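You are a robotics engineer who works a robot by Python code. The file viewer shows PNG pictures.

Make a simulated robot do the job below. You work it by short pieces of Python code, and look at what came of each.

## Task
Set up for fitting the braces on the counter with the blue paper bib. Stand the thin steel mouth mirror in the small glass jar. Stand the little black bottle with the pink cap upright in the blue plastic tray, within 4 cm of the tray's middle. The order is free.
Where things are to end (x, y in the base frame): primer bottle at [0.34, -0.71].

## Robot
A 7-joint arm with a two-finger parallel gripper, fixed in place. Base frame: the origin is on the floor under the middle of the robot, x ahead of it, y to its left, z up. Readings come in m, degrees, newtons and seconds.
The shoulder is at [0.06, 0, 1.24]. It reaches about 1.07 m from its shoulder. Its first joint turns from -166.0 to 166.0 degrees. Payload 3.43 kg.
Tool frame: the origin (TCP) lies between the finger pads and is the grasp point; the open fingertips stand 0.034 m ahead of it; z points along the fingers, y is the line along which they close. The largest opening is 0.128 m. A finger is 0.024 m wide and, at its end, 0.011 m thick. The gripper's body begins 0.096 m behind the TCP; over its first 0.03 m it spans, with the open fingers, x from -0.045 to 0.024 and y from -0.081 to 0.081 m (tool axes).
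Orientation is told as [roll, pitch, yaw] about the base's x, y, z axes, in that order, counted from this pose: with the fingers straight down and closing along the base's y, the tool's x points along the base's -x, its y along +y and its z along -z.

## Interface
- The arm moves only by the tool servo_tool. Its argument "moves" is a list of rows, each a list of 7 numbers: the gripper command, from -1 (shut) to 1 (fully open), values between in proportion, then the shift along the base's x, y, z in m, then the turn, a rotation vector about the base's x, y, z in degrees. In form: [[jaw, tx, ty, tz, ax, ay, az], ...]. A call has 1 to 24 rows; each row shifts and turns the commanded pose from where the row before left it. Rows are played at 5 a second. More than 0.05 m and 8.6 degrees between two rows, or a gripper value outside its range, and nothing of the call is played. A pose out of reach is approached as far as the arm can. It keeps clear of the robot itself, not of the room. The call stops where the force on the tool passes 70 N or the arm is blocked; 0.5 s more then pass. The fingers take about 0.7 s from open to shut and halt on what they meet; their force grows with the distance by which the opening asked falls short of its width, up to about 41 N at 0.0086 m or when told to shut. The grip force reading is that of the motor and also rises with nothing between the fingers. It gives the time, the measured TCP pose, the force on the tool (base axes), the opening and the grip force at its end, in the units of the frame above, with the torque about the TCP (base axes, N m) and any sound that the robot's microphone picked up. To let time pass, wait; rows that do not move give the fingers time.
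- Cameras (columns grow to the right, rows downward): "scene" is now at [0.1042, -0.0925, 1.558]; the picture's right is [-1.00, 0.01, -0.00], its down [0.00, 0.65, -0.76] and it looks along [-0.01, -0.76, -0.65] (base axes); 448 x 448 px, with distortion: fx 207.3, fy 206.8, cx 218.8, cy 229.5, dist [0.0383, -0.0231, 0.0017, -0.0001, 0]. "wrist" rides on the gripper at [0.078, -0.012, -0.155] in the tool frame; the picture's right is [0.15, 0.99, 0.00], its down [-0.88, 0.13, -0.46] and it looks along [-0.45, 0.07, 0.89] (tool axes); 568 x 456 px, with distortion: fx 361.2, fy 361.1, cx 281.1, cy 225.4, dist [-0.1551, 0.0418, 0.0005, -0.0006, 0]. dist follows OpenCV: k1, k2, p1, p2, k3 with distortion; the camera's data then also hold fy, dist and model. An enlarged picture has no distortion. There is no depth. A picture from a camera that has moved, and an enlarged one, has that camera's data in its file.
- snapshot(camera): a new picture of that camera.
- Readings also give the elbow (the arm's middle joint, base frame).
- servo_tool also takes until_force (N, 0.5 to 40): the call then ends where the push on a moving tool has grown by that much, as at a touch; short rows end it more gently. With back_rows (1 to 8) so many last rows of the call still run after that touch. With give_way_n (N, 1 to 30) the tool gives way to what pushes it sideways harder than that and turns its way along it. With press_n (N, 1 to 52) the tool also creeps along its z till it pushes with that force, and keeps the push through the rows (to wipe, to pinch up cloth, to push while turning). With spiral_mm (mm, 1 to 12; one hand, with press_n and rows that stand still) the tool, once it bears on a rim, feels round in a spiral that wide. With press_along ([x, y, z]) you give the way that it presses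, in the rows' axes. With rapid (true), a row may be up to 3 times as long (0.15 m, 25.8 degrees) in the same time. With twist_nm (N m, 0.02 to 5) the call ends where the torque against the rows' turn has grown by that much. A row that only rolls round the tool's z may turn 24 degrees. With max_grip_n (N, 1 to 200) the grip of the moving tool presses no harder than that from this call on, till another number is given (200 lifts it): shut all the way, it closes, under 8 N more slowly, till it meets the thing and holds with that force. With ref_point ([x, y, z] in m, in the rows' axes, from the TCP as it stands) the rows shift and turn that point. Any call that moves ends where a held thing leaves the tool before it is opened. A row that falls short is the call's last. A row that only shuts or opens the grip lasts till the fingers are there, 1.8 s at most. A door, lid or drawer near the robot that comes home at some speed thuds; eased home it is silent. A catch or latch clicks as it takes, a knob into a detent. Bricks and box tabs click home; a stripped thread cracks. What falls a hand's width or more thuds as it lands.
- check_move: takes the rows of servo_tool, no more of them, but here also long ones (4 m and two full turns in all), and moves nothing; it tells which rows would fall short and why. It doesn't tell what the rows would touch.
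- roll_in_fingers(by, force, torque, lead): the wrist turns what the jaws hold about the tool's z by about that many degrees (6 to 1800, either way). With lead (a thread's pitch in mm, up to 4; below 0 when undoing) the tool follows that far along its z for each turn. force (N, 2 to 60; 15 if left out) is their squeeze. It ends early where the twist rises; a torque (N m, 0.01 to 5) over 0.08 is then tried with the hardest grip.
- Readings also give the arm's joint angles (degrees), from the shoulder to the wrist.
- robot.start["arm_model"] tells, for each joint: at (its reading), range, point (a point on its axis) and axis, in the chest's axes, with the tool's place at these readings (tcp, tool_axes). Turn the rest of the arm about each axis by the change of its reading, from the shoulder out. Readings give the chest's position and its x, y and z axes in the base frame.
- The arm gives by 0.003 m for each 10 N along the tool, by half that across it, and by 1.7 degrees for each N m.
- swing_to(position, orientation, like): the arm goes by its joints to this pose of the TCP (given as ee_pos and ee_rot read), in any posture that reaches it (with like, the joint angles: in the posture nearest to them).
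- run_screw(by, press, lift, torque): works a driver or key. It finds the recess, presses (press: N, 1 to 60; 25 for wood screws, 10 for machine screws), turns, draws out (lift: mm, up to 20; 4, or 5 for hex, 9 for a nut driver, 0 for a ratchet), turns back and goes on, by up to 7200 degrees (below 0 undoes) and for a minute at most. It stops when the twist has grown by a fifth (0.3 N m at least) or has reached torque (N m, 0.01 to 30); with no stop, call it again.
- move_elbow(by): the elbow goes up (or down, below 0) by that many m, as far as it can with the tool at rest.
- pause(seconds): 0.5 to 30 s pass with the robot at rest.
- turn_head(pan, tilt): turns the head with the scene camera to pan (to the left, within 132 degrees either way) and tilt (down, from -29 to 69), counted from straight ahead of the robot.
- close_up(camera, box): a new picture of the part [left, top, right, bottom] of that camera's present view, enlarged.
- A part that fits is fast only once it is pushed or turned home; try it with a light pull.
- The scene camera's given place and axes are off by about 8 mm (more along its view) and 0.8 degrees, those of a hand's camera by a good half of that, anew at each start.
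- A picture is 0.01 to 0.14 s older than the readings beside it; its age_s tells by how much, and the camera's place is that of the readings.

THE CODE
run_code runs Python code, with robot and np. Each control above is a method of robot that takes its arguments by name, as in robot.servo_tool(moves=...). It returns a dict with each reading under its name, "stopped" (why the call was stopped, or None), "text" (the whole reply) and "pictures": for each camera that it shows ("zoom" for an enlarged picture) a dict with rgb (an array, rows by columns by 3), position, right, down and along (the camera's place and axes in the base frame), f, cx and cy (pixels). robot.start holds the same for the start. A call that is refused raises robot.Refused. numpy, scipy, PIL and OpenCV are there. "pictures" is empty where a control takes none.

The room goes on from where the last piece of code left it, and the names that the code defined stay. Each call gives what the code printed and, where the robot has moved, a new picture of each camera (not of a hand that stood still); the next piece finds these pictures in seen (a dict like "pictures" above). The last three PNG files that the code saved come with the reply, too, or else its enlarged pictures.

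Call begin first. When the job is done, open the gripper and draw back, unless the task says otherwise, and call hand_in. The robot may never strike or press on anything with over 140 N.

Request:
begin()

```text
The code runs in /workdir/runs/start0.
clock: 0.0
ee_pos: [0.0482, -0.4444, 1.2901]
ee_rot: [0.0, 0.0, -0.1]
ft_force: [-0.5, -0.4, -0.3]
wrist_torque: [0.0, 0.01, 0.0]
gripper_width: 0.1279
gripper_force: 0.0
joint angles: [39.1, 105.0, 57.8, 110.2, 62.8, 113.2, 20.7]
elbow: [0.3577, -0.2882, 1.374]
chest position: [0.06, -0.0002, 1.24]
chest axes: [[1.0, 0.0002, 0.0001], [-0.0002, 1.0, 0.0001], [-0.0001, -0.0001, 1.0]]
head pan, tilt: [-90.4, 40.9]
at 0 s; pictures: scene, wrist
```

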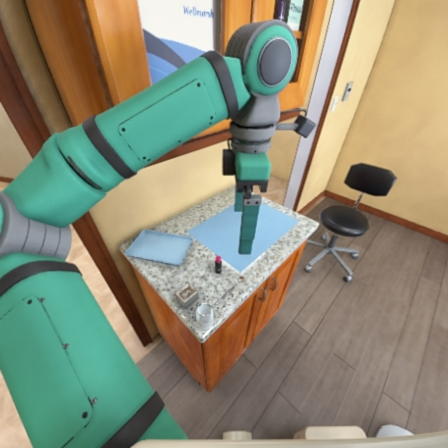

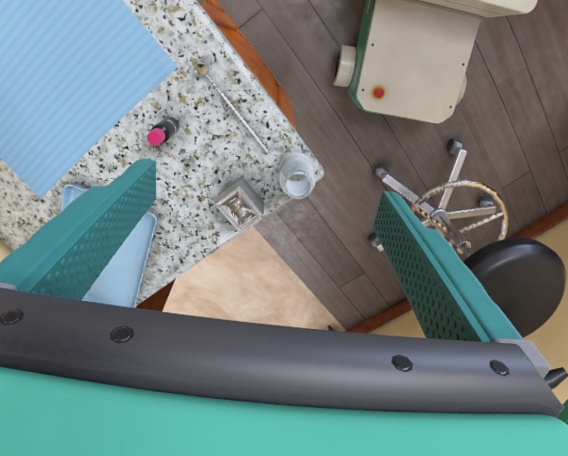

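```python
print(robot.start.keys())
for k,v in robot.start['pictures'].items():
    print(k,{a:b for a,b in v.items() if a!='rgb'})
print(robot.start['arm_model'])
from PIL import Image
r=robot.close_up(camera='scene',box=[115,180,325,350]); Image.fromarray(r['pictures']['zoom']['rgb']).save('a.png')
print({a:b for a,b in r['pictures']['zoom'].items() if a!='rgb'}, r['pictures']['zoom']['rgb'].shape)
r=robot.close_up(camera='wrist',box=[130,40,340,250]); Image.fromarray(r['pictures']['zoom']['rgb']).save('b.png')
print({a:b for a,b in r['pictures']['zoom'].items() if a!='rgb'})
print(r['text'])
```

```text
dict_keys(['stopped', 'text', 'clock', 'ee_pos', 'ee_rot', 'ft_force', 'wrist_torque', 'gripper_width', 'gripper_force', 'joint angles', 'elbow', 'chest position', 'chest axes', 'head pan, tilt', 'pictures', 'arm_model'])
scene {'position': array([ 0.1042, -0.0925,  1.558 ]), 'right': array([-1.0e+00,  7.1e-03, -1.0e-04]), 'down': array([ 0.0047,  0.6544, -0.7562]), 'along': array([-0.0053, -0.7562, -0.6544]), 'f': 207.3, 'cx': 218.8, 'cy': 229.5, 'fy': 206.8, 'dist': array([ 0.0383, -0.0231,  0.0017, -0.0001,  0.    ]), 'model': 'radial', 'age_s': 0.046}
wrist {'position': array([-0.029 , -0.456 ,  1.4461]), 'right': array([-0.1474,  0.9891,  0.001 ]), 'down': array([0.8804, 0.1307, 0.4559]), 'along': array([ 0.4507,  0.068 , -0.8901]), 'f': 361.2, 'cx': 281.1, 'cy': 225.4, 'fy': 361.1, 'dist': array([-0.1551,  0.0418,  0.0005, -0.0006,  0.    ]), 'model': 'radial', 'age_s': 0.023}
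{'at': [39.07, 104.98, 57.84, 110.17, 62.82, 113.17, 20.73], 'range': [[-164.0, 164.0], [-84.0, 124.0], [-147.0, 147.0], [2.0, 147.0], [-164.0, 164.0], [-115.0, 115.0], [-172.0, 172.0]], 'point': [[0.0001, 0.0001, 0.1002], [0.0001, 0.0001, 0.0002], [0.0979, -0.0793, 0.0338], [0.3001, -0.2876, 0.1333], [0.2137, -0.3589, 0.1989], [-0.0116, -0.4443, 0.3021], [-0.0116, -0.4443, 0.2321]], 'axis': [[-0.0001, -0.0001, -1.0], [-0.6303, -0.7764, 0.0001], [0.75, -0.6088, 0.2584], [-0.1657, -0.5513, -0.8177], [-0.8596, -0.3256, 0.3937], [0.3542, -0.9352, 0.0], [-0.0003, -0.0001, -1.0]], 'slides': [False, False, False, False, False, False, False], 'tcp': [-0.0116, -0.4443, 0.0511], 'tool_axes': [[-1.0, -0.0003, 0.0003], [-0.0003, 1.0, -0.0001], [-0.0003, -0.0001, -1.0]]}
{'position': array([ 0.1042, -0.0925,  1.558 ]), 'right': array([-1.0e+00,  7.1e-03, -1.0e-04]), 'down': array([ 0.0047,  0.6544, -0.7562]), 'along': array([-0.0053, -0.7562, -0.6544]), 'f': 446.0, 'cx': 221.3, 'cy': 149.0, 'age_s': 0.046} (448, 448, 3)
{'position': array([-0.029 , -0.456 ,  1.4461]), 'right': array([-0.1474,  0.9891,  0.001 ]), 'down': array([0.8804, 0.1307, 0.4559]), 'along': array([ 0.4507,  0.068 , -0.8901]), 'f': 729.8, 'cx': 385.1, 'cy': 402.0, 'age_s': 0.023}
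2.02 times; it has an f, cx and cy of its own
at 0 s; pictures: a.png, b.png
```

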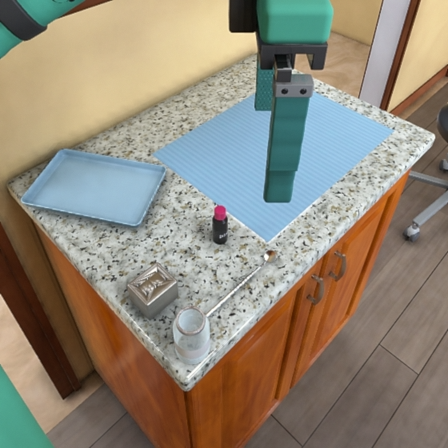

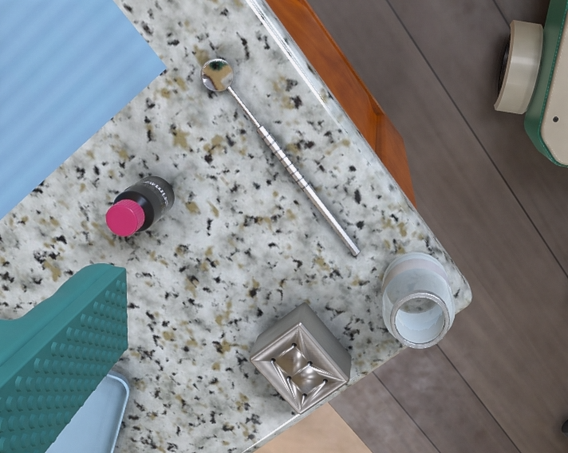

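```python
import cv2
from scipy.spatial.transform import Rotation as Rot
np.set_printoptions(precision=4,suppress=True)
def ray(p,u,v):
    fx=p['f']; fy=p.get('fy',fx)
    if 'dist' in p:
        K=np.array([[fx,0,p['cx']],[0,fy,p['cy']],[0,0,1]])
        x,y=cv2.undistortPointsIter(np.array([[[u,v]]],float),K,np.array(p['dist'],float),None,None,(cv2.TERM_CRITERIA_COUNT|cv2.TERM_CRITERIA_EPS,100,1e-9))[0,0]
    else:
        x=(u-p['cx'])/fx; y=(v-p['cy'])/fy
    d=np.array(p['right'])*x+np.array(p['down'])*y+np.array(p['along'])
    return np.array(p['position']),d/np.linalg.norm(d)
def proj(p,X):
    d=np.array(X)-p['position']
    c=np.array([d@p['right'],d@p['down'],d@p['along']])
    fx=p['f']; fy=p.get('fy',fx)
    K=np.array([[fx,0,p['cx']],[0,fy,p['cy']],[0,0,1]])
    return cv2.projectPoints(c[None],np.zeros(3),np.zeros(3),K,np.array(p.get('dist',np.zeros(5)),float))[0][0,0]
def onz(p,u,v,z):
    o,d=ray(p,u,v); return o+d*(z-o[2])/d[2]
def tri(*obs):
    A=np.zeros((3,3));b=np.zeros(3);rs=[]
    for p,u,v in obs:
        o,d=ray(p,u,v);M=np.eye(3)-np.outer(d,d);A+=M;b+=M@o;rs.append((o,M))
    X=np.linalg.solve(A,b)
    return X,[round(float(np.linalg.norm(M@(X-o))),4) for o,M in rs]
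def zoom(cam,box,name=None):
    p=robot.close_up(camera=cam,box=box)['pictures']['zoom']
    if name: Image.fromarray(p['rgb']).save(name)
    return p
zs=zoom('scene',[115,180,325,350]); zw=zoom('wrist',[130,40,340,250])
for n,a,b in [('cap',(220,210),(125,217)),('mirror head',(271,256),(217,75)),('handle end',(207,315),(357,254)),('bib corner',(268,242),(166,68)),('jar top',(191,322),(421,320)),('box top',(152,284),(299,367))]:
    print(n,*tri((zs,*a),(zw,*b)))
z2=zoom('scene',[165,255,245,335],'a.png')
z3=zoom('scene',[115,215,205,285],'b.png')
```

```text
cap [ 0.1025 -0.6049  0.9752] [0.0004, 0.0004]
mirror head [ 0.0146 -0.5643  0.9001] [0.0015, 0.0015]
handle end [ 0.1249 -0.4538  0.8994] [0.0007, 0.0007]
bib corner [ 0.0161 -0.601   0.892 ] [0.0015, 0.0015]
jar top [ 0.1445 -0.4043  0.9708] [0.0005, 0.0005]
box top [ 0.2107 -0.4871  0.9341] [0.0006, 0.0006]
at 0 s; pictures: a.png, b.png
```

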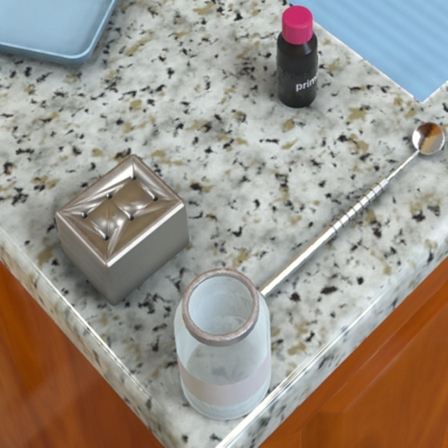

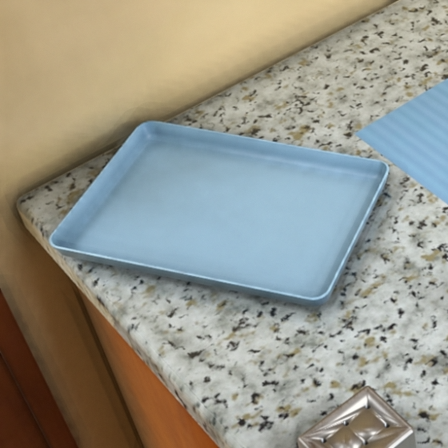

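```python
for n,a in [('TL',(147,122)),('TR',(390,161)),('BR',(327,302)),('BL',(48,243))]:
    print(n,onz(z3,*a,0.912))
S0=robot.start['pictures']['scene']; W0=robot.start['pictures']['wrist']
for n,a in [('near corner',(188,388)),('left corner',(8,186)),('right corner',(436,135)),('far',(255,55))]:
    print(n,onz(zs,*a,0.895))
zc=zoom('scene',[0,0,330,330],'a.png')
Image.fromarray(S0['rgb']).resize((1120,1120),Image.LANCZOS).save('b.png')
```

```text
TL [ 0.4497 -0.8405  0.912 ]
TR [ 0.2149 -0.7847  0.912 ]
BR [ 0.2507 -0.622   0.912 ]
BL [ 0.492  -0.6865  0.912 ]
near corner [ 0.1492 -0.3466  0.895 ]
left corner [ 0.5418 -0.7446  0.895 ]
right corner [-0.4076 -0.9054  0.895 ]
far [-0.0054 -1.2893  0.895 ]
at 0 s; pictures: a.png, b.png
```

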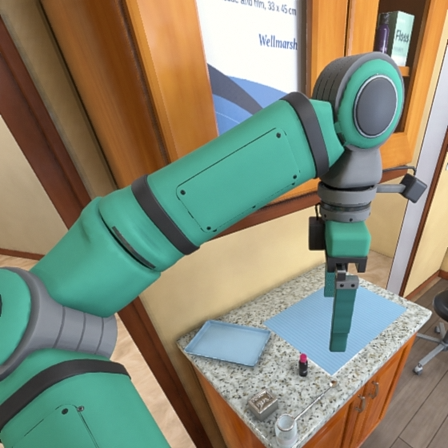

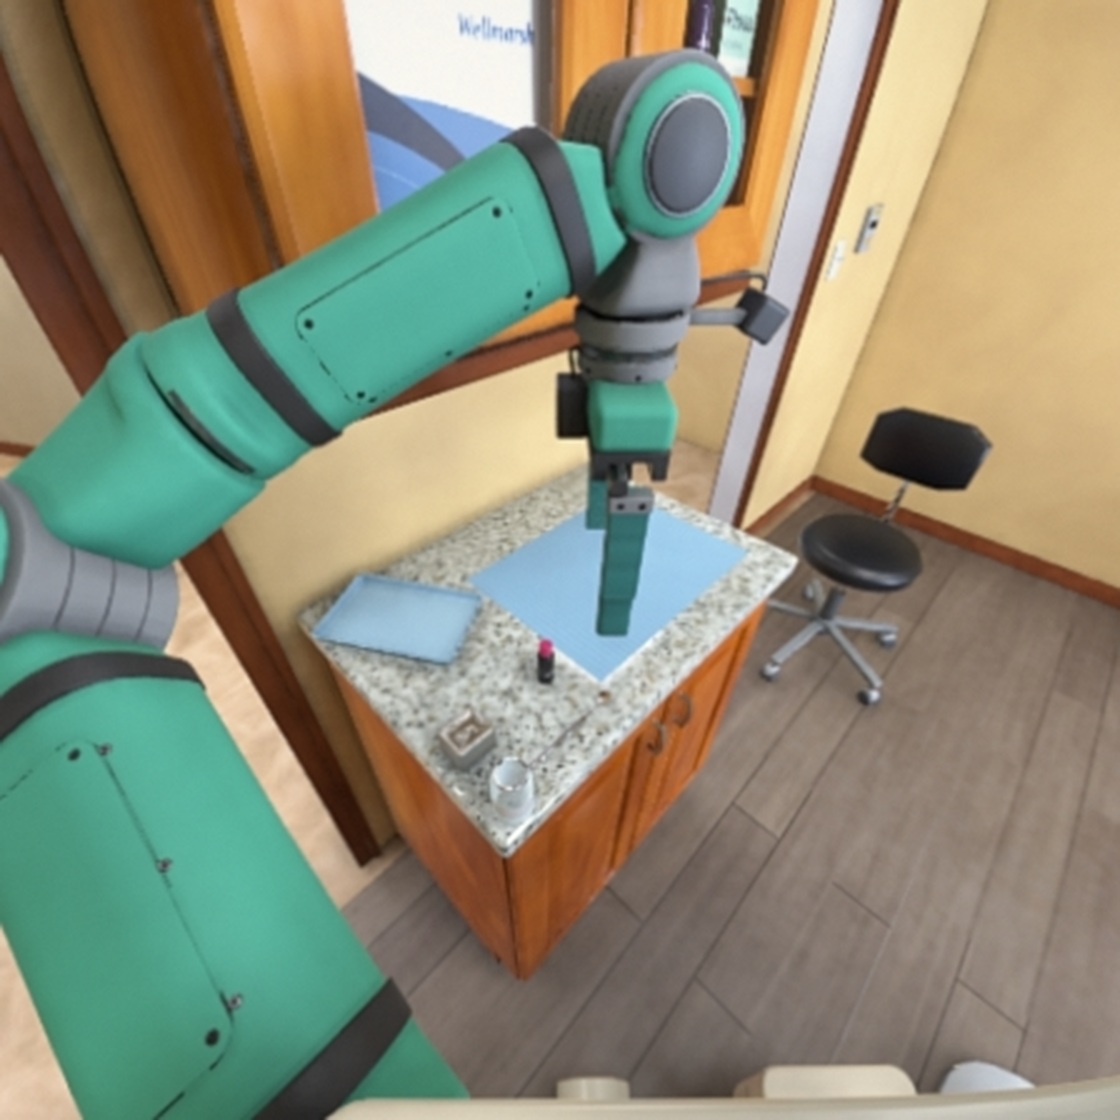

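```python
R0=np.diag([-1.,1,-1])
def Rof(rpy): return Rot.from_euler('xyz',rpy,degrees=True).as_matrix()@R0
def rpyof(R): return Rot.from_matrix(R@R0).as_euler('xyz',degrees=True)
last=robot.start
def upd(r):
    global last
    last=r; return r
def show(r):
    print('pos',np.array(r['ee_pos']),'rot',r['ee_rot'],'F',r['ft_force'],'w',r['gripper_width'],'gf',r['gripper_force'],'stop',r['stopped'],'\n  q',r['joint angles'],'elbow',r['elbow'])
def rows_to(p,R,jaw,step=0.03,astep=6,p0=None,Rs=None):
    p0=np.array(last['ee_pos']) if p0 is None else np.array(p0); Rs=Rof(last['ee_rot']) if Rs is None else Rs
    d=np.array(p)-p0; rv=Rot.from_matrix(R@Rs.T).as_rotvec(degrees=True)
    n=int(max(1,np.ceil(np.linalg.norm(d)/step),np.ceil(np.linalg.norm(rv)/astep)))
    return [[jaw,*map(float,d/n),*map(float,rv/n)] for _ in range(n)]
def go(p,R,jaw,step=0.03,astep=6,**kw):
    rows=rows_to(p,R,jaw,step,astep)
    for i in range(0,len(rows),24):
        r=upd(robot.servo_tool(moves=rows[i:i+24],**kw))
        if r['stopped']: break
    show(r); return r
def chk(p,R,jaw=1,p0=None,Rs=None):
    rows=rows_to(p,R,jaw,0.1,15,p0,Rs)
    print(robot.check_move(moves=rows)['text'])
def snap(c): return robot.snapshot(camera=c)['pictures'][c]
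chk([0.08,-0.48,1.08],Rof([0,0,45]))
r=go([0.08,-0.48,1.08],Rof([0,0,45]),1)
W1=snap('wrist'); S1=snap('scene')
Image.fromarray(S1['rgb']).resize((1120,1120),Image.LANCZOS).save('b.png')
```

```text
every row is in reach
pos [ 0.076  -0.4792  1.0795] rot [0.3, 0.0, 45.4] F [-0.2, 0.0, 0.1] w 0.1279 gf 0.2 stop None 
  q [32.4, 101.9, 85.2, 118.7, 77.0, 88.5, -16.7] elbow [0.3958, -0.2612, 1.3339]
at 2 s; pictures: scene, wrist, b.png
```

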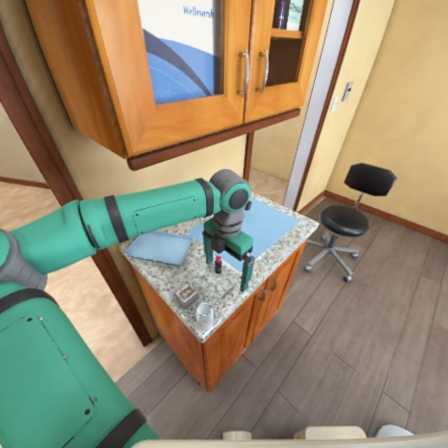

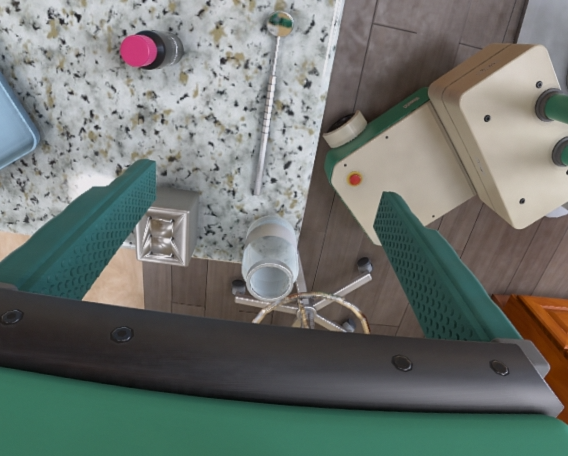

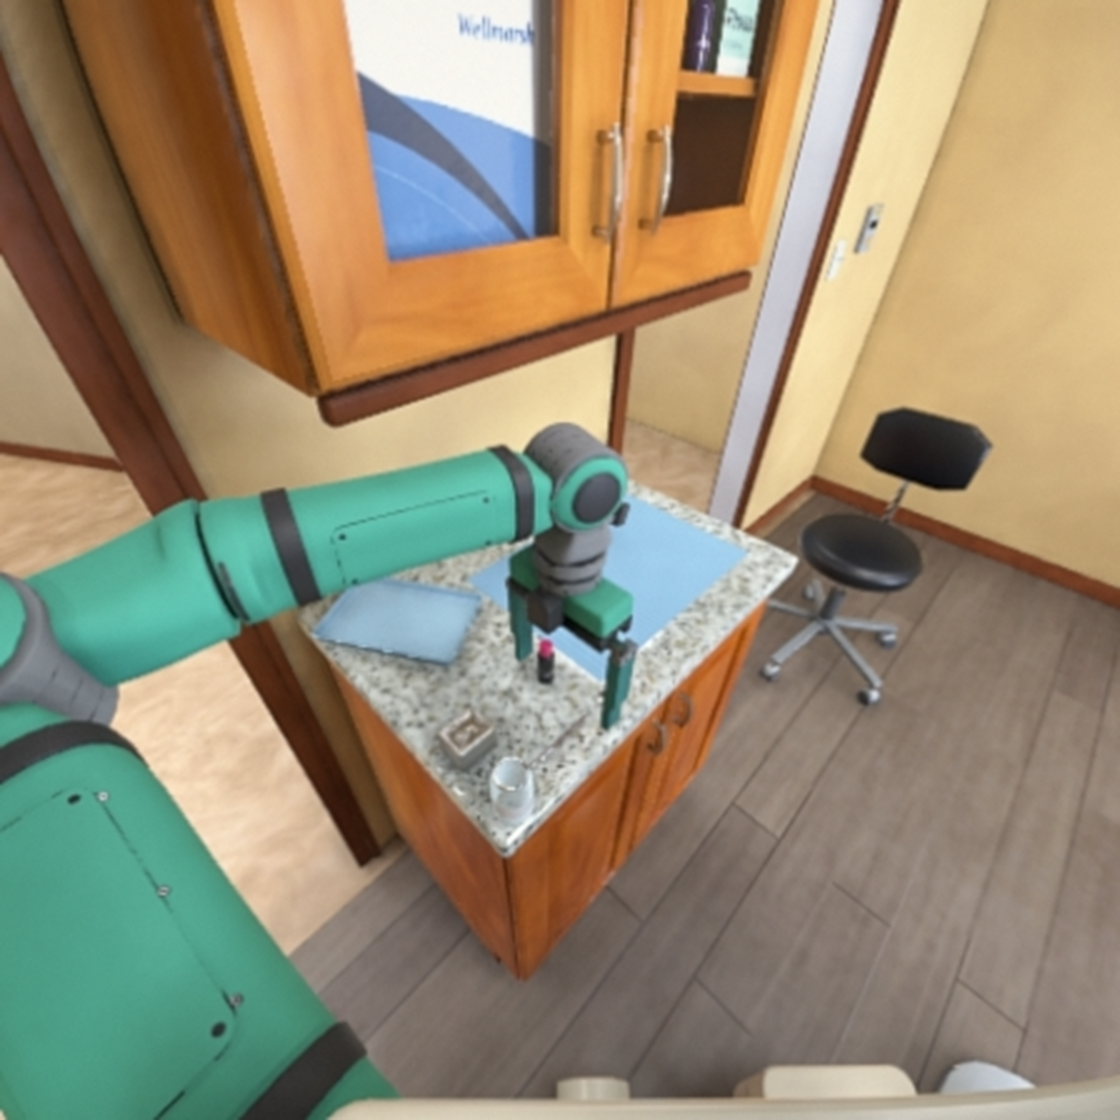

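```python
nw=np.array([-.7071,.7071,0]); wp=np.array([0.542,-0.745,0])
def onplane(p,u,v,n,P):
    o,d=ray(p,u,v); return o+d*((P-o)@n)/(d@n)
B=onplane(S1,183/2.5,320/2.5,nw,wp); print('back bottom',B)
for n,a in [('front bottom L',(322,396)),('front bottom R',(757,263))]:
    X=onz(S1,a[0]/2.5,a[1]/2.5,B[2]); print(n,X,(X-wp)@nw)
X=onz(S1,322/2.5,396/2.5,B[2])
print('rail',onplane(S1,335/2.5,427/2.5,nw,X-0.015*nw))
zw1=zoom('wrist',[100,0,340,200],'a.png'); zw1b=zoom('wrist',[200,160,350,310],'b.png')
Image.fromarray(zw['rgb']).resize((1136,912),Image.LANCZOS).save('c.png')
```

```text
back bottom [ 0.5277 -0.7593  1.3803]
front bottom L [ 0.2942 -0.5333  1.3803] 0.3249194574292213
front bottom R [-0.2511 -1.0858  1.3803] 0.3198324811317496
rail [ 0.2981 -0.5506  1.344 ]
at 2 s; pictures: a.png, b.png, c.png
```

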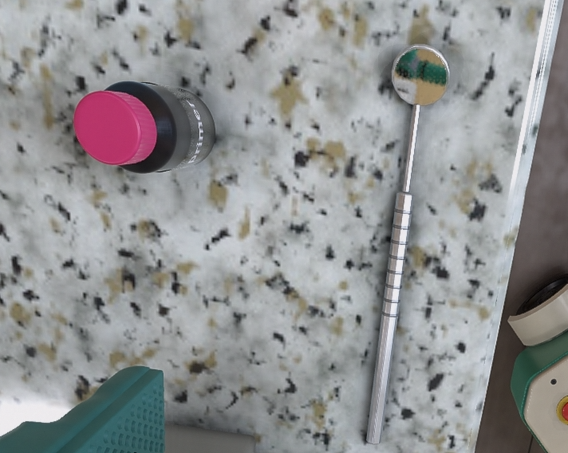

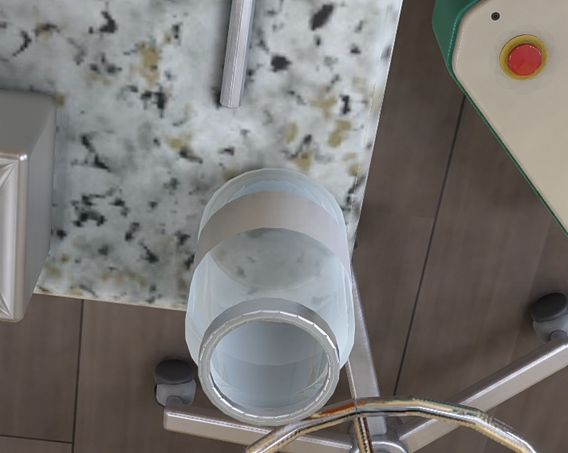

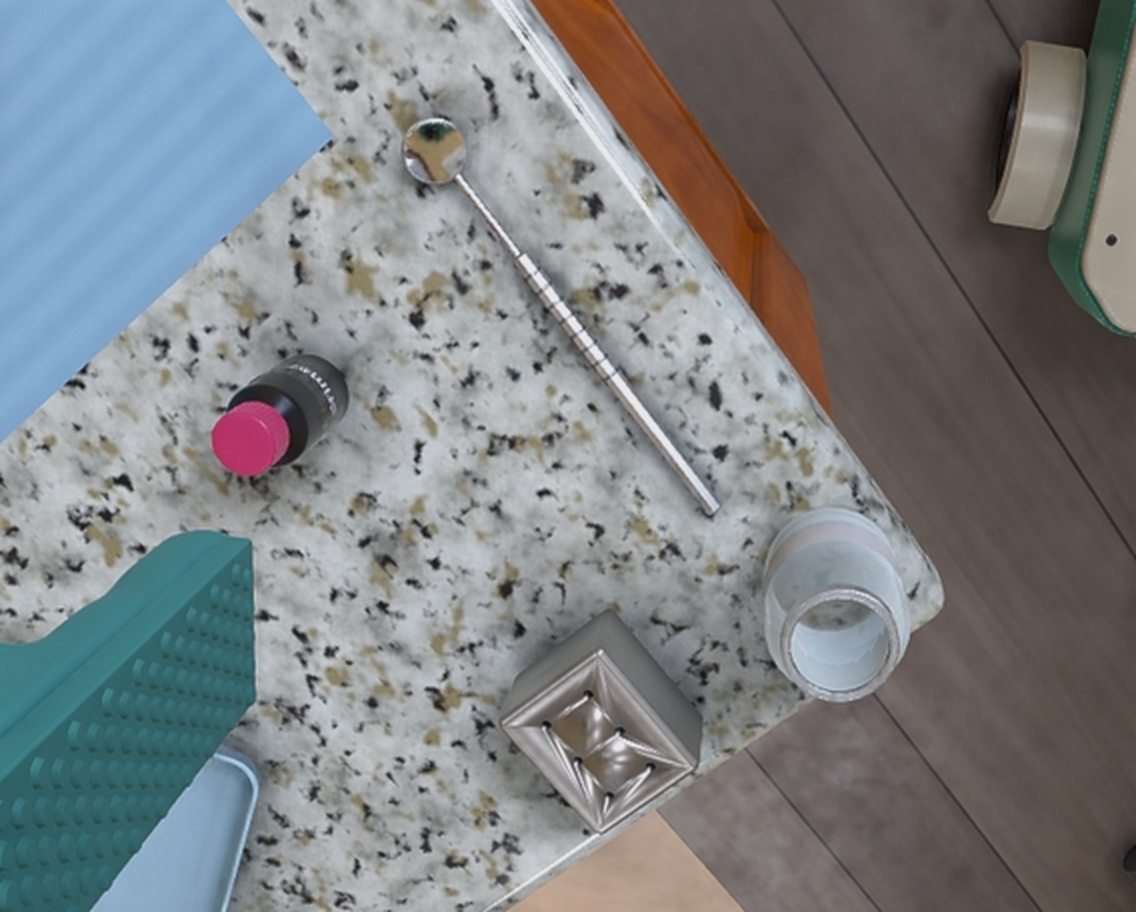

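```python
views=[(W0,robot.start),(W1,last)]
import time
for i,(p,rpy) in enumerate([([0.15,-0.42,1.07],[0,0,45]),([0.13,-0.46,1.06],[0,0,0]),([0.06,-0.53,1.06],[0,0,20]),([0.08,-0.50,1.06],[0,0,85])]):
    r=go(p,Rof(rpy),1)
    r=upd(robot.pause(seconds=0.5))
    w=snap('wrist'); views.append((w,r))
Image.fromarray(np.vstack([np.hstack([views[2][0]['rgb'],views[3][0]['rgb']]),np.hstack([views[4][0]['rgb'],views[5][0]['rgb']])])).save('a.png')
```

```text
pos [ 0.1536 -0.4199  1.0704] rot [-0.3, -0.1, 44.6] F [-0.6, -0.3, 0.3] w 0.1279 gf 0.1 stop None 
  q [18.4, 100.9, 83.9, 127.5, 77.9, 88.3, -11.0] elbow [0.4502, -0.1719, 1.3278]
pos [ 0.13   -0.4595  1.0611] rot [0.3, 0.2, 0.1] F [-0.3, 1.0, 0.3] w 0.1279 gf 0.1 stop None 
  q [25.2, 97.3, 84.4, 121.6, 80.5, 91.0, 32.8] elbow [0.4298, -0.2202, 1.2988]
pos [ 0.0607 -0.5309  1.0591] rot [0.0, 0.0, 20.1] F [-0.5, 0.0, -0.6] w 0.1279 gf 0.1 stop None 
  q [38.7, 98.3, 87.0, 110.4, 81.1, 89.9, 10.7] elbow [0.3697, -0.2985, 1.308]
pos [ 0.0761 -0.5011  1.0601] rot [0.0, -0.2, 84.6] F [-0.4, -0.4, -0.2] w 0.1279 gf 0.0 stop None 
  q [34.2, 102.3, 89.1, 115.6, 78.3, 85.7, -54.2] elbow [0.3891, -0.2734, 1.3335]
at 12 s; pictures: scene, wrist, a.png
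```

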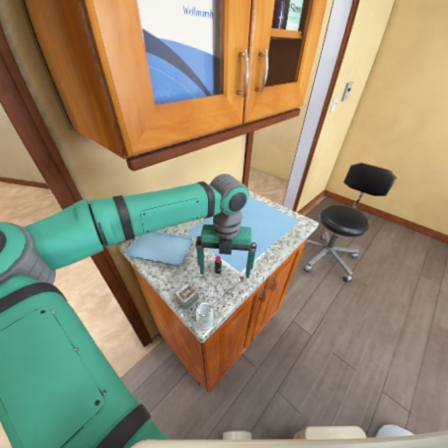

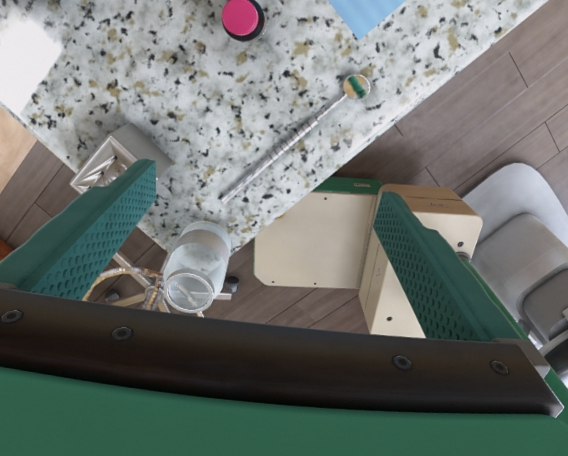

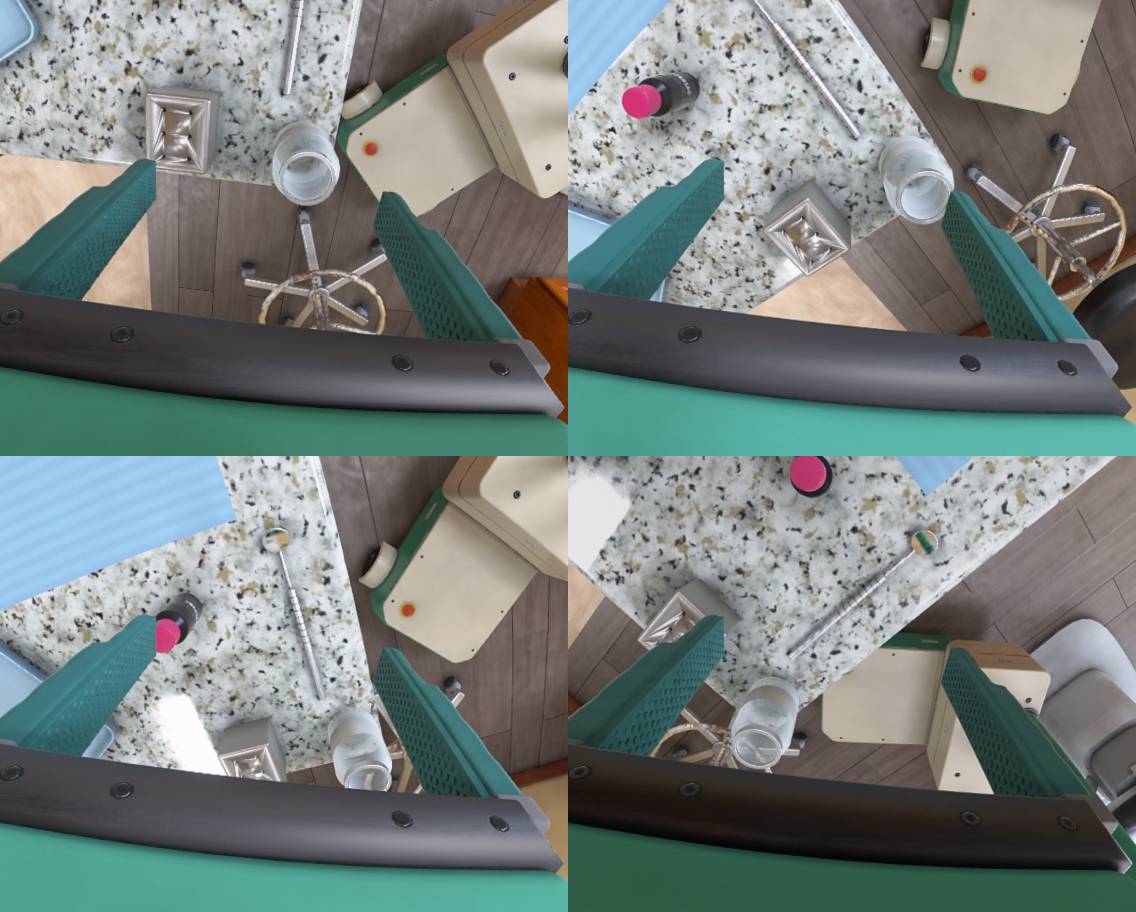

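```python
from scipy.optimize import least_squares
sift=cv2.SIFT_create(nfeatures=3000,contrastThreshold=0.03)
def incounter(X):
    d=(X-wp)@nw; s=(X-wp)@np.array([-.7071,-.7071,0])
    return 0.03<d<0.545 and 0.015<s<0.7
feats=[]
for w,r in views:
    g=cv2.cvtColor(w['rgb'],cv2.COLOR_RGB2GRAY); g=cv2.resize(g,None,fx=2,fy=2,interpolation=cv2.INTER_CUBIC)
    k,d=sift.detectAndCompute(g,None)
    pts=(np.array([a.pt for a in k])-0.25+0.5)/2-0.5
    X=np.array([onz(w,*a,0.895) for a in pts]); ok=np.array([incounter(x) for x in X])&(pts[:,1]<300)
    feats.append((pts[ok],d[ok],X[ok]))
M=[]
bf=cv2.BFMatcher()
for i in range(len(views)):
    for j in range(i+1,len(views)):
        m=[a for a,b in bf.knnMatch(feats[i][1],feats[j][1],k=2) if a.distance<0.7*b.distance and np.linalg.norm(feats[i][2][a.queryIdx]-feats[j][2][a.trainIdx])<0.015]
        print(i,j,len(m),end='; ')
        for a in m: M.append((i,j,feats[i][0][a.queryIdx],feats[j][0][a.trainIdx]))
def camR(w): return np.array([w['right'],w['down'],w['along']]).T
I=np.array([m[0] for m in M]);J=np.array([m[1] for m in M])
DI=np.array([camR(views[m[0]][0]).T@ray(views[m[0]][0],*m[2])[1] for m in M]); DJ=np.array([camR(views[m[1]][0]).T@ray(views[m[1]][0],*m[3])[1] for m in M])
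CR=np.array([camR(w) for w,_ in views]); CP=np.array([w['position'] for w,_ in views])
def res(x):
    dR=Rot.from_rotvec(x[:3]).as_matrix(); Rr=CR@dR; P=CP+CR@x[3:6]
    def hit(I,D):
        d=np.einsum('nij,nj->ni',Rr[I],D); return P[I]+d*((x[6]-P[I][:,2])/d[:,2])[:,None]
    e=(hit(I,DI)-hit(J,DJ))[:,:2].ravel()/0.0005
    return np.r_[e,x[:3]/0.008*3,x[3:6]/0.004*3]
s=least_squares(res,np.r_[np.zeros(6),0.895],loss='soft_l1',x_scale=0.01)
print('\n',np.degrees(s.x[:3]),s.x[3:],np.median(np.abs(res(s.x)))*0.5,np.median(np.abs(res(np.r_[np.zeros(6),s.x[6]])))*0.5)
cal=s.x.copy()
def fix(w):
    w=dict(w); R=camR(w); w['position']=np.array(w['position'])+R@cal[3:6]; R=R@Rot.from_rotvec(cal[:3]).as_matrix()
    w['right'],w['down'],w['along']=R.T; return w
V=[fix(w) for w,_ in views]
print('cap',*tri((fix(zw),125,219),(fix(zw1),109,127),(V[3],638-568,101),(V[5],240,18)))
print('head',*tri((fix(zw),217,75),(fix(zw1),420,75),(V[4],275,539-456),(V[5],356,87)))
print('end',*tri((fix(zw),356.5,255),(fix(zw1),373,441),(V[2],288,94),(V[3],857-568,136),(V[4],322,699-456),(V[5],223,200)))
print('jar',*tri((fix(zw),420,322),(fix(zw1b),269,368),(V[2],307,177),(V[3],923-568,197),(V[5],189,291)))
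```

```text
0 1 432; 0 2 285; 0 3 462; 0 4 529; 0 5 205; 1 2 491; 1 3 776; 1 4 819; 1 5 721; 2 3 580; 2 4 327; 2 5 506; 3 4 707; 3 5 5; 4 5 706; 
 [-0.2295  0.0672 -0.3414] [ 0.008   0.0113 -0.025   0.9391] 0.27947729461424986 4.7207389449143715
cap [ 0.0996 -0.594   1.016 ] [0.0013, 0.0008, 0.0004, 0.0004]
head [ 0.0143 -0.5541  0.9463] [0.0006, 0.0003, 0.0009, 0.0005]
end [ 0.1199 -0.4469  0.9441] [0.0016, 0.0009, 0.0016, 0.0009, 0.0003, 0.0007]
jar [ 0.1372 -0.4001  1.0176] [0.002, 0.0008, 0.0013, 0.0009, 0.0004]
at 12 s; pictures: none, as the robot has not moved
```

```python
def res(x):
    dR=Rot.from_rotvec(x[:3]).as_matrix(); Rr=CR@dR; P=CP+CR@x[3:6]
    d=np.einsum('nij,nj->ni',Rr[I],DI); X=P[I]+d*((x[6]-P[I][:,2])/d[:,2])[:,None]
    c=np.einsum('nji,nj->ni',Rr[J],X-P[J])
    e=(c[:,:2]/c[:,2:]-DJ[:,:2]/DJ[:,2:]).ravel()*361/0.7
    return np.r_[e*0.1,x[:3]/0.008,x[3:6]/0.004]
s=least_squares(res,np.r_[np.zeros(6),0.895],loss='soft_l1',f_scale=0.2,x_scale=0.01)
print(np.degrees(s.x[:3]),s.x[3:],np.median(np.abs(res(s.x)))*7,np.median(np.abs(res(np.r_[np.zeros(6),s.x[6]])))*7)
cal=s.x.copy()
print('tool-frame offset',Rof(views[0][1]['ee_rot']).T@CR[0]@cal[3:6])
V=[fix(w) for w,_ in views]
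print('cap',*tri((fix(zw),125,219),(fix(zw1),109,127),(V[3],638-568,101),(V[5],240,18)))
print('head',*tri((fix(zw),217,75),(fix(zw1),420,75),(V[4],275,539-456),(V[5],356,87)))
print('end',*tri((fix(zw),356.5,255),(fix(zw1),373,441),(V[2],288,94),(V[3],857-568,136),(V[4],322,699-456),(V[5],223,200)))
print('jar',*tri((fix(zw),420,322),(fix(zw1b),269,368),(V[2],307,177),(V[3],923-568,197),(V[5],189,291)))
```

```text
[-0.2285  0.0807 -0.3271] [ 0.008   0.0038 -0.0103  0.9222] 0.33261289938081295 3.9639007759750005
tool-frame offset [ 0.0024  0.0077 -0.0109]
cap [ 0.0996 -0.5939  0.9993] [0.0013, 0.0008, 0.0004, 0.0004]
head [ 0.0143 -0.554   0.9297] [0.0006, 0.0004, 0.0009, 0.0005]
end [ 0.1199 -0.4468  0.9273] [0.0016, 0.001, 0.0015, 0.0008, 0.0003, 0.0007]
jar [ 0.1372 -0.3999  1.0009] [0.002, 0.0008, 0.0013, 0.0009, 0.0004]
at 12 s; pictures: none, as the robot has not moved
```

```python
w,r=views[1]
Rt=Rof(r['ee_rot']);pt=np.array(r['ee_pos'])
def tool2w(r,x): return np.array(r['ee_pos'])+Rof(r['ee_rot'])@np.array(x)
for sx in (1,-1):
  for sy in (-1,1):
    X=tool2w(r,[0.012*sx,0.064*sy,0.034]); print(sx,sy,proj(w,X),proj(fix(w),X))
for w,r in views: print(Rof(r['ee_rot']).T@(w['position']-np.array(r['ee_pos'])), r['ee_pos'], r['ee_rot'],w['age_s'])
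im=views[2][0]['rgb']
Image.fromarray(im[130:280,100:450]).resize((1400,600),Image.LANCZOS).save('a.png')
```

```text
1 -1 [171.1507 161.7194] [162.9838 156.344 ]
1 1 [397.0087 193.1156] [378.3198 187.2704]
-1 -1 [170.5238 201.4127] [162.5304 194.2159]
-1 1 [385.8477 229.8519] [368.2252 222.6261]
[ 0.0772 -0.0117 -0.156 ] [0.0482, -0.4444, 1.2901] [0.0, 0.0, -0.1] 0.023
[ 0.0777 -0.0122 -0.1551] [0.076, -0.4792, 1.0795] [0.3, 0.0, 45.4] 0.049
[ 0.0776 -0.0121 -0.1551] [0.1537, -0.4199, 1.0704] [-0.3, -0.1, 44.6] 0.031
[ 0.0769 -0.0134 -0.1547] [0.1302, -0.4594, 1.0612] [0.3, 0.2, 0.2] 0.044
[ 0.0783 -0.0127 -0.155 ] [0.0613, -0.5309, 1.059] [0.0, 0.1, 20.1] 0.036
[ 0.0779 -0.012  -0.1566] [0.0775, -0.4997, 1.0592] [-0.2, -0.4, 84.9] 0.022
at 12 s; pictures: a.png
```

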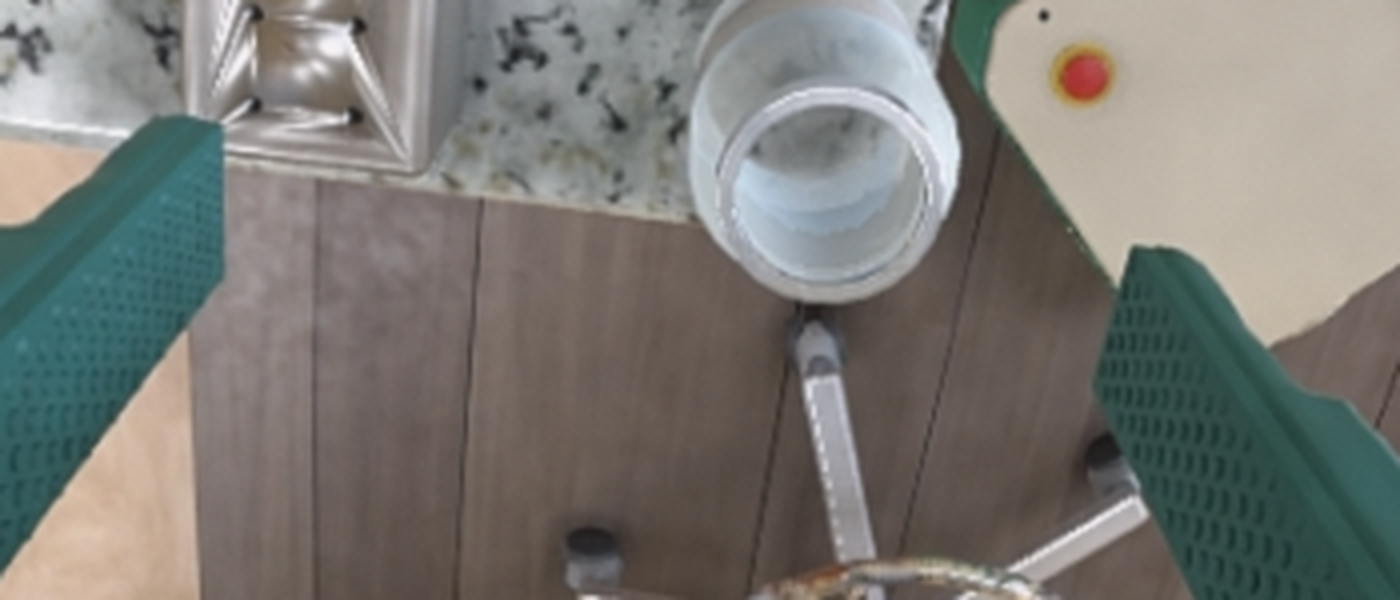

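```python
Rct=np.mean([Rof(r['ee_rot']).T@camR(w) for w,r in views],0); Pct=np.mean([Rof(r['ee_rot']).T@(w['position']-np.array(r['ee_pos'])) for w,r in views],0)
tips=np.array([[0.0115,-0.064,0.034],[-0.0115,-0.064,0.034],[0.0115,0.064,0.034],[-0.0115,0.064,0.034]])
tpx=[(155.3,160.7),(155.8,198.8),(382.2,191.5),(373.2,226)]
TD=np.array([camR(W1).T@ray(W1,*a)[1] for a in tpx])
def res2(x):
    dR=Rot.from_rotvec(x[:3]).as_matrix()
    c=(tips-(Pct+Rct@x[3:6]))@(Rct@dR)
    e=(c[:,:2]/c[:,2:]-TD[:,:2]/TD[:,2:]).ravel()*361
    return np.r_[res(x),e*2]
s=least_squares(res2,np.r_[np.zeros(6),0.91],loss='soft_l1',f_scale=0.5,x_scale=0.01)
cal=s.x.copy(); print(np.degrees(cal[:3]),cal[3:],np.median(np.abs(res(cal)))*7,res2(cal)[-8:]/2,Rct@cal[3:6])
V=[fix(w) for w,_ in views]
cap,e=tri((fix(zw),125,219),(fix(zw1),109,127),(V[3],638-568,101),(V[5],240,18));print(cap,e)
head,e=tri((fix(zw),217,75),(fix(zw1),420,75),(V[4],275,539-456),(V[5],356,87));print(head,e)
end,e=tri((fix(zw),356.5,255),(fix(zw1),373,441),(V[2],288,94),(V[3],857-568,136),(V[4],322,699-456),(V[5],223,200));print(end,e)
jar,e=tri((fix(zw),420,322),(fix(zw1b),269,368),(V[2],307,177),(V[3],923-568,197),(V[5],189,291));print(jar,e)
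r=go([0.125,-0.52,1.04],Rof([0,0,45]),-1)
```

```text
[-0.2107  0.0875 -0.3151] [ 0.008  -0.0004 -0.0016  0.9126] 0.34264373838300444 [ 2.2551  0.5453  1.4655 -0.0343 -0.9059  2.0039 -2.2132  2.3931] [ 0.0022  0.0077 -0.0013]
[ 0.0996 -0.5937  0.9898] [0.0013, 0.0008, 0.0004, 0.0004]
[ 0.0143 -0.5538  0.9203] [0.0006, 0.0004, 0.0009, 0.0005]
[ 0.1199 -0.4467  0.9178] [0.0016, 0.001, 0.0015, 0.0009, 0.0003, 0.0007]
[ 0.1373 -0.3998  0.9913] [0.0019, 0.0009, 0.0012, 0.0009, 0.0004]
pos [ 0.1262 -0.5212  1.0413] rot [0.0, 0.3, 44.8] F [-1.1, -0.2, 0.1] w 0.0 gf 32.0 stop None 
  q [30.9, 98.3, 89.3, 111.9, 82.1, 87.3, -7.4] elbow [0.4076, -0.2549, 1.3041]
at 14 s; pictures: scene, wrist
```

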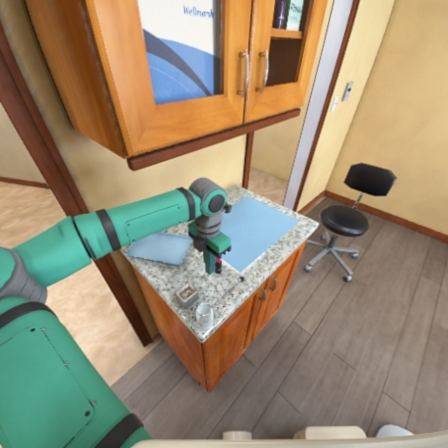

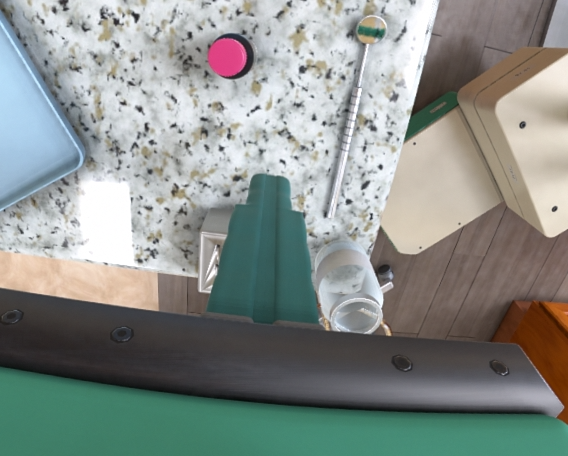

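```python
r=go([0.125,-0.52,0.975],Rof([0,0,45]),-1,step=0.02)
r=upd(robot.servo_tool(moves=[[-1,0,0,-0.002,0,0,0]]*24,until_force=3)); show(r); print(r['text'])
touch=r
r=upd(robot.servo_tool(moves=[[-1,0,0,0.01,0,0,0]]*2)); show(r)
```

```text
pos [ 0.1248 -0.5189  0.9753] rot [0.0, 0.1, 45.0] F [0.4, -0.1, 0.8] w 0.0 gf 31.8 stop None 
  q [31.3, 94.1, 95.1, 112.8, 88.3, 83.6, -8.7] elbow [0.4117, -0.2601, 1.2689]
pos [ 0.1239 -0.5192  0.9477] rot [0.0, 0.3, 45.0] F [-0.1, -0.3, 0.4] w 0.0 gf 31.8 stop stopped in row 16: the force on the tool changed by as much as was asked; the commanded pose now lies on the row's line, as far along as the tool got 
  q [31.6, 92.2, 97.5, 112.4, 90.9, 82.1, -9.0] elbow [0.4108, -0.2621, 1.2513]
clock: 18.9
ee_pos: [0.1239, -0.5192, 0.9477]
ee_rot: [0.0, 0.3, 45.0]
ft_force: [-0.1, -0.3, 0.4]
wrist_torque: [0.0, 0.0, 0.03]
gripper_width: 0.0
gripper_force: 31.8
joint angles: [31.6, 92.2, 97.5, 112.4, 90.9, 82.1, -9.0]
elbow: [0.4108, -0.2621, 1.2513]
joints allow a turn about the tool's z of: [180.0, -160.0]
chest position: [0.0598, 0.0003, 1.2398]
chest axes: [[1.0, 0.0, 0.0001], [0.0, 1.0, 0.0001], [-0.0001, -0.0001, 1.0]]
head pan, tilt: [-90.4, 40.9]
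stopped in row 16: the force on the tool changed by as much as was asked; the commanded pose now lies on the row's line, as far along as the tool got
pos [ 0.1236 -0.5174  0.9669] rot [-0.1, 0.1, 45.0] F [0.4, -0.5, -0.3] w 0.0 gf 31.7 stop None 
  q [31.3, 93.6, 95.9, 112.9, 89.1, 83.0, -9.1] elbow [0.405, -0.2618, 1.2625]
at 20 s; pictures: scene, wrist
```

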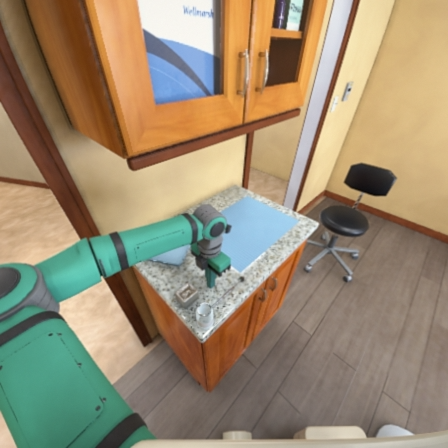

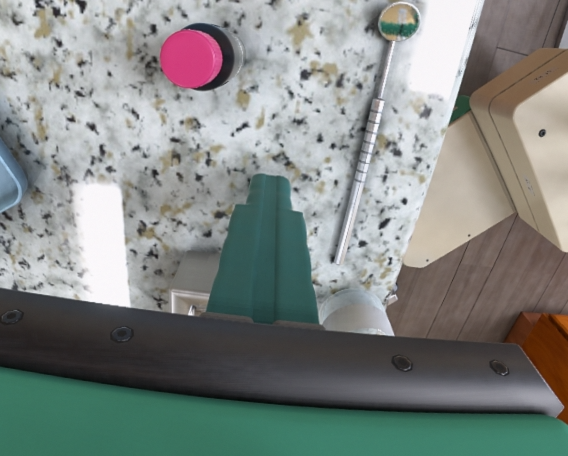

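```python
ZC=0.913
def jw(w): return float(np.clip(w/0.064-1,-1,1))
w=fix(seen['wrist'])
cap,e=tri((fix(zw),125,219),(fix(zw1),109,127),(V[3],638-568,101),(V[5],240,18),(w,189,59));print(cap,e)
R45=Rof([0,0,45])
go([0.124,-0.52,1.04],R45,-1)
go([cap[0],cap[1],1.04],R45,jw(0.062),step=0.02)
r=upd(robot.pause(seconds=0.5))
w=fix(snap('wrist'))
im=w['rgb'].copy()
for z in (0.99,ZC):
    for rad in (0.0105,0.014):
        pts=np.array([proj(w,[cap[0]+rad*np.cos(t),cap[1]+rad*np.sin(t),z]) for t in np.linspace(0,6.28,12)])
        for q in pts: cv2.circle(im,(int(round(q[0])),int(round(q[1]))),0,(255,255,0),-1)
Image.fromarray(im[60:300,150:400]).resize((1000,960),Image.LANCZOS).save('a.png')
```

```text
[ 0.0997 -0.5943  0.9888] [0.0016, 0.0004, 0.0005, 0.0005, 0.0011]
pos [ 0.1253 -0.522   1.0418] rot [0.0, -0.1, 45.0] F [-0.6, -0.3, -0.2] w 0.0 gf 31.9 stop None 
  q [31.2, 98.8, 89.6, 111.7, 81.6, 87.1, -7.7] elbow [0.4098, -0.257, 1.3083]
pos [ 0.1006 -0.5914  1.0396] rot [0.4, -0.2, 44.9] F [-0.4, -0.1, -0.5] w 0.0621 gf 0.0 stop None 
  q [40.3, 98.2, 91.1, 98.5, 81.7, 87.9, -3.4] elbow [0.3609, -0.3098, 1.3015]
at 22 s; pictures: scene, wrist, a.png
```

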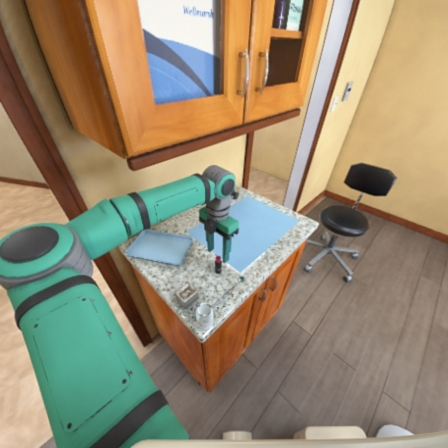

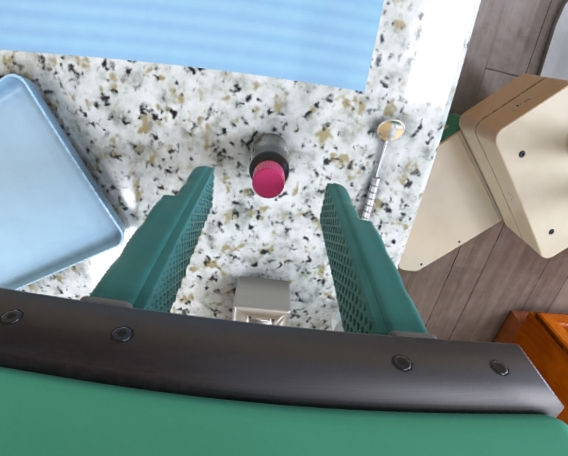

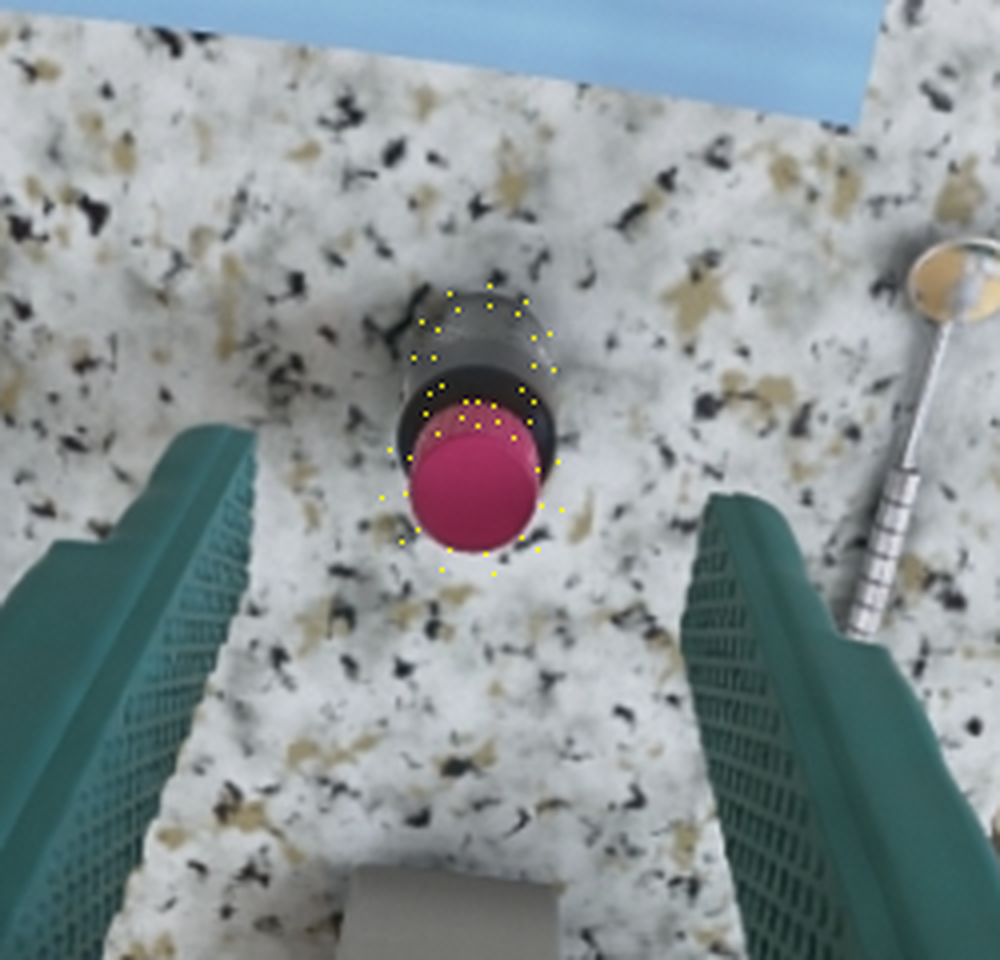

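```python
w=fix(seen['wrist'])
print('tray corners',onz(w,12,72,0.93),onz(w,128,236,0.93))
def fine(p,R,jaw,tol=0.001,n=3,**kw):
    for i in range(n):
        e=np.array(p)-last['ee_pos']; a=np.degrees(Rot.from_matrix(R@Rof(last['ee_rot']).T).magnitude())
        if np.linalg.norm(e)<tol and a<0.6: break
        r=go(p,R,jaw,step=0.01,**kw)
        if r['stopped']: break
go([cap[0],cap[1],0.962],R45,jw(0.062),step=0.012)
fine([cap[0],cap[1],0.96],R45,jw(0.062))
```

```text
tray corners [ 0.2137 -0.7633  0.93  ] [ 0.2421 -0.6109  0.93  ]
pos [ 0.0989 -0.5984  0.9607] rot [0.1, 0.1, 45.5] F [-0.3, -0.7, 0.0] w 0.0621 gf 0.1 stop None 
  q [41.0, 93.0, 96.7, 98.2, 88.0, 82.8, -4.4] elbow [0.362, -0.3148, 1.2578]
pos [ 0.0997 -0.594   0.9602] rot [-0.5, -0.2, 45.1] F [-0.2, 0.2, 0.3] w 0.0621 gf 0.1 stop None 
  q [40.8, 93.2, 97.0, 99.0, 88.3, 82.9, -4.5] elbow [0.3612, -0.3135, 1.2568]
at 25 s; pictures: scene, wrist
```

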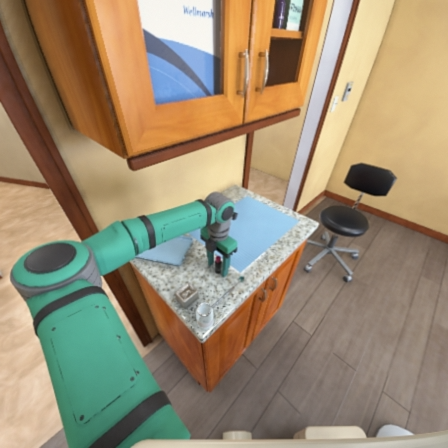

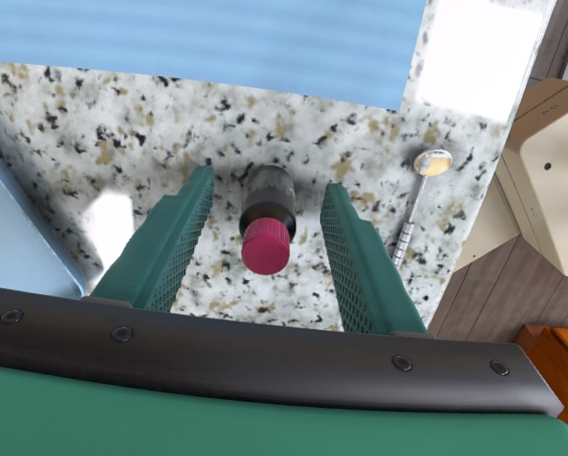

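```python
r=upd(robot.servo_tool(moves=[[jw(0.04),0,0,0,0,0,0]]*2,max_grip_n=15))
r=upd(robot.servo_tool(moves=[[-1,0,0,0,0,0,0]]*4,max_grip_n=15)); show(r)
grasp=r
r=upd(robot.servo_tool(moves=[[-1,0,0,0.008,0,0,0]]*5)); show(r)
chk([0.34,-0.71,1.0],R45,-1)
S=snap('scene')
print('wrist top px',proj(S,np.array(r['ee_pos'])+[0,0,0.251]),proj(S,np.array(r['ee_pos'])+[0,0,0.30]))
zoom('scene',[110,130,290,310],'a.png');
```

```text
pos [ 0.0992 -0.5937  0.96  ] rot [-0.4, -0.3, 44.6] F [0.2, -0.1, 0.3] w 0.0266 gf 12.2 stop None 
  q [40.8, 93.2, 97.0, 99.0, 88.3, 82.9, -4.2] elbow [0.3627, -0.3155, 1.2577]
pos [ 0.1002 -0.5928  0.9978] rot [-0.4, -0.3, 44.7] F [-0.2, 0.2, -0.6] w 0.0266 gf 12.2 stop None 
  q [40.5, 95.8, 94.4, 99.2, 85.3, 85.1, -4.0] elbow [0.3632, -0.312, 1.281]
every row is in reach
wrist top px [218.9699 196.1205] [218.9775 180.1673]
at 30 s; pictures: scene, wrist, a.png
```

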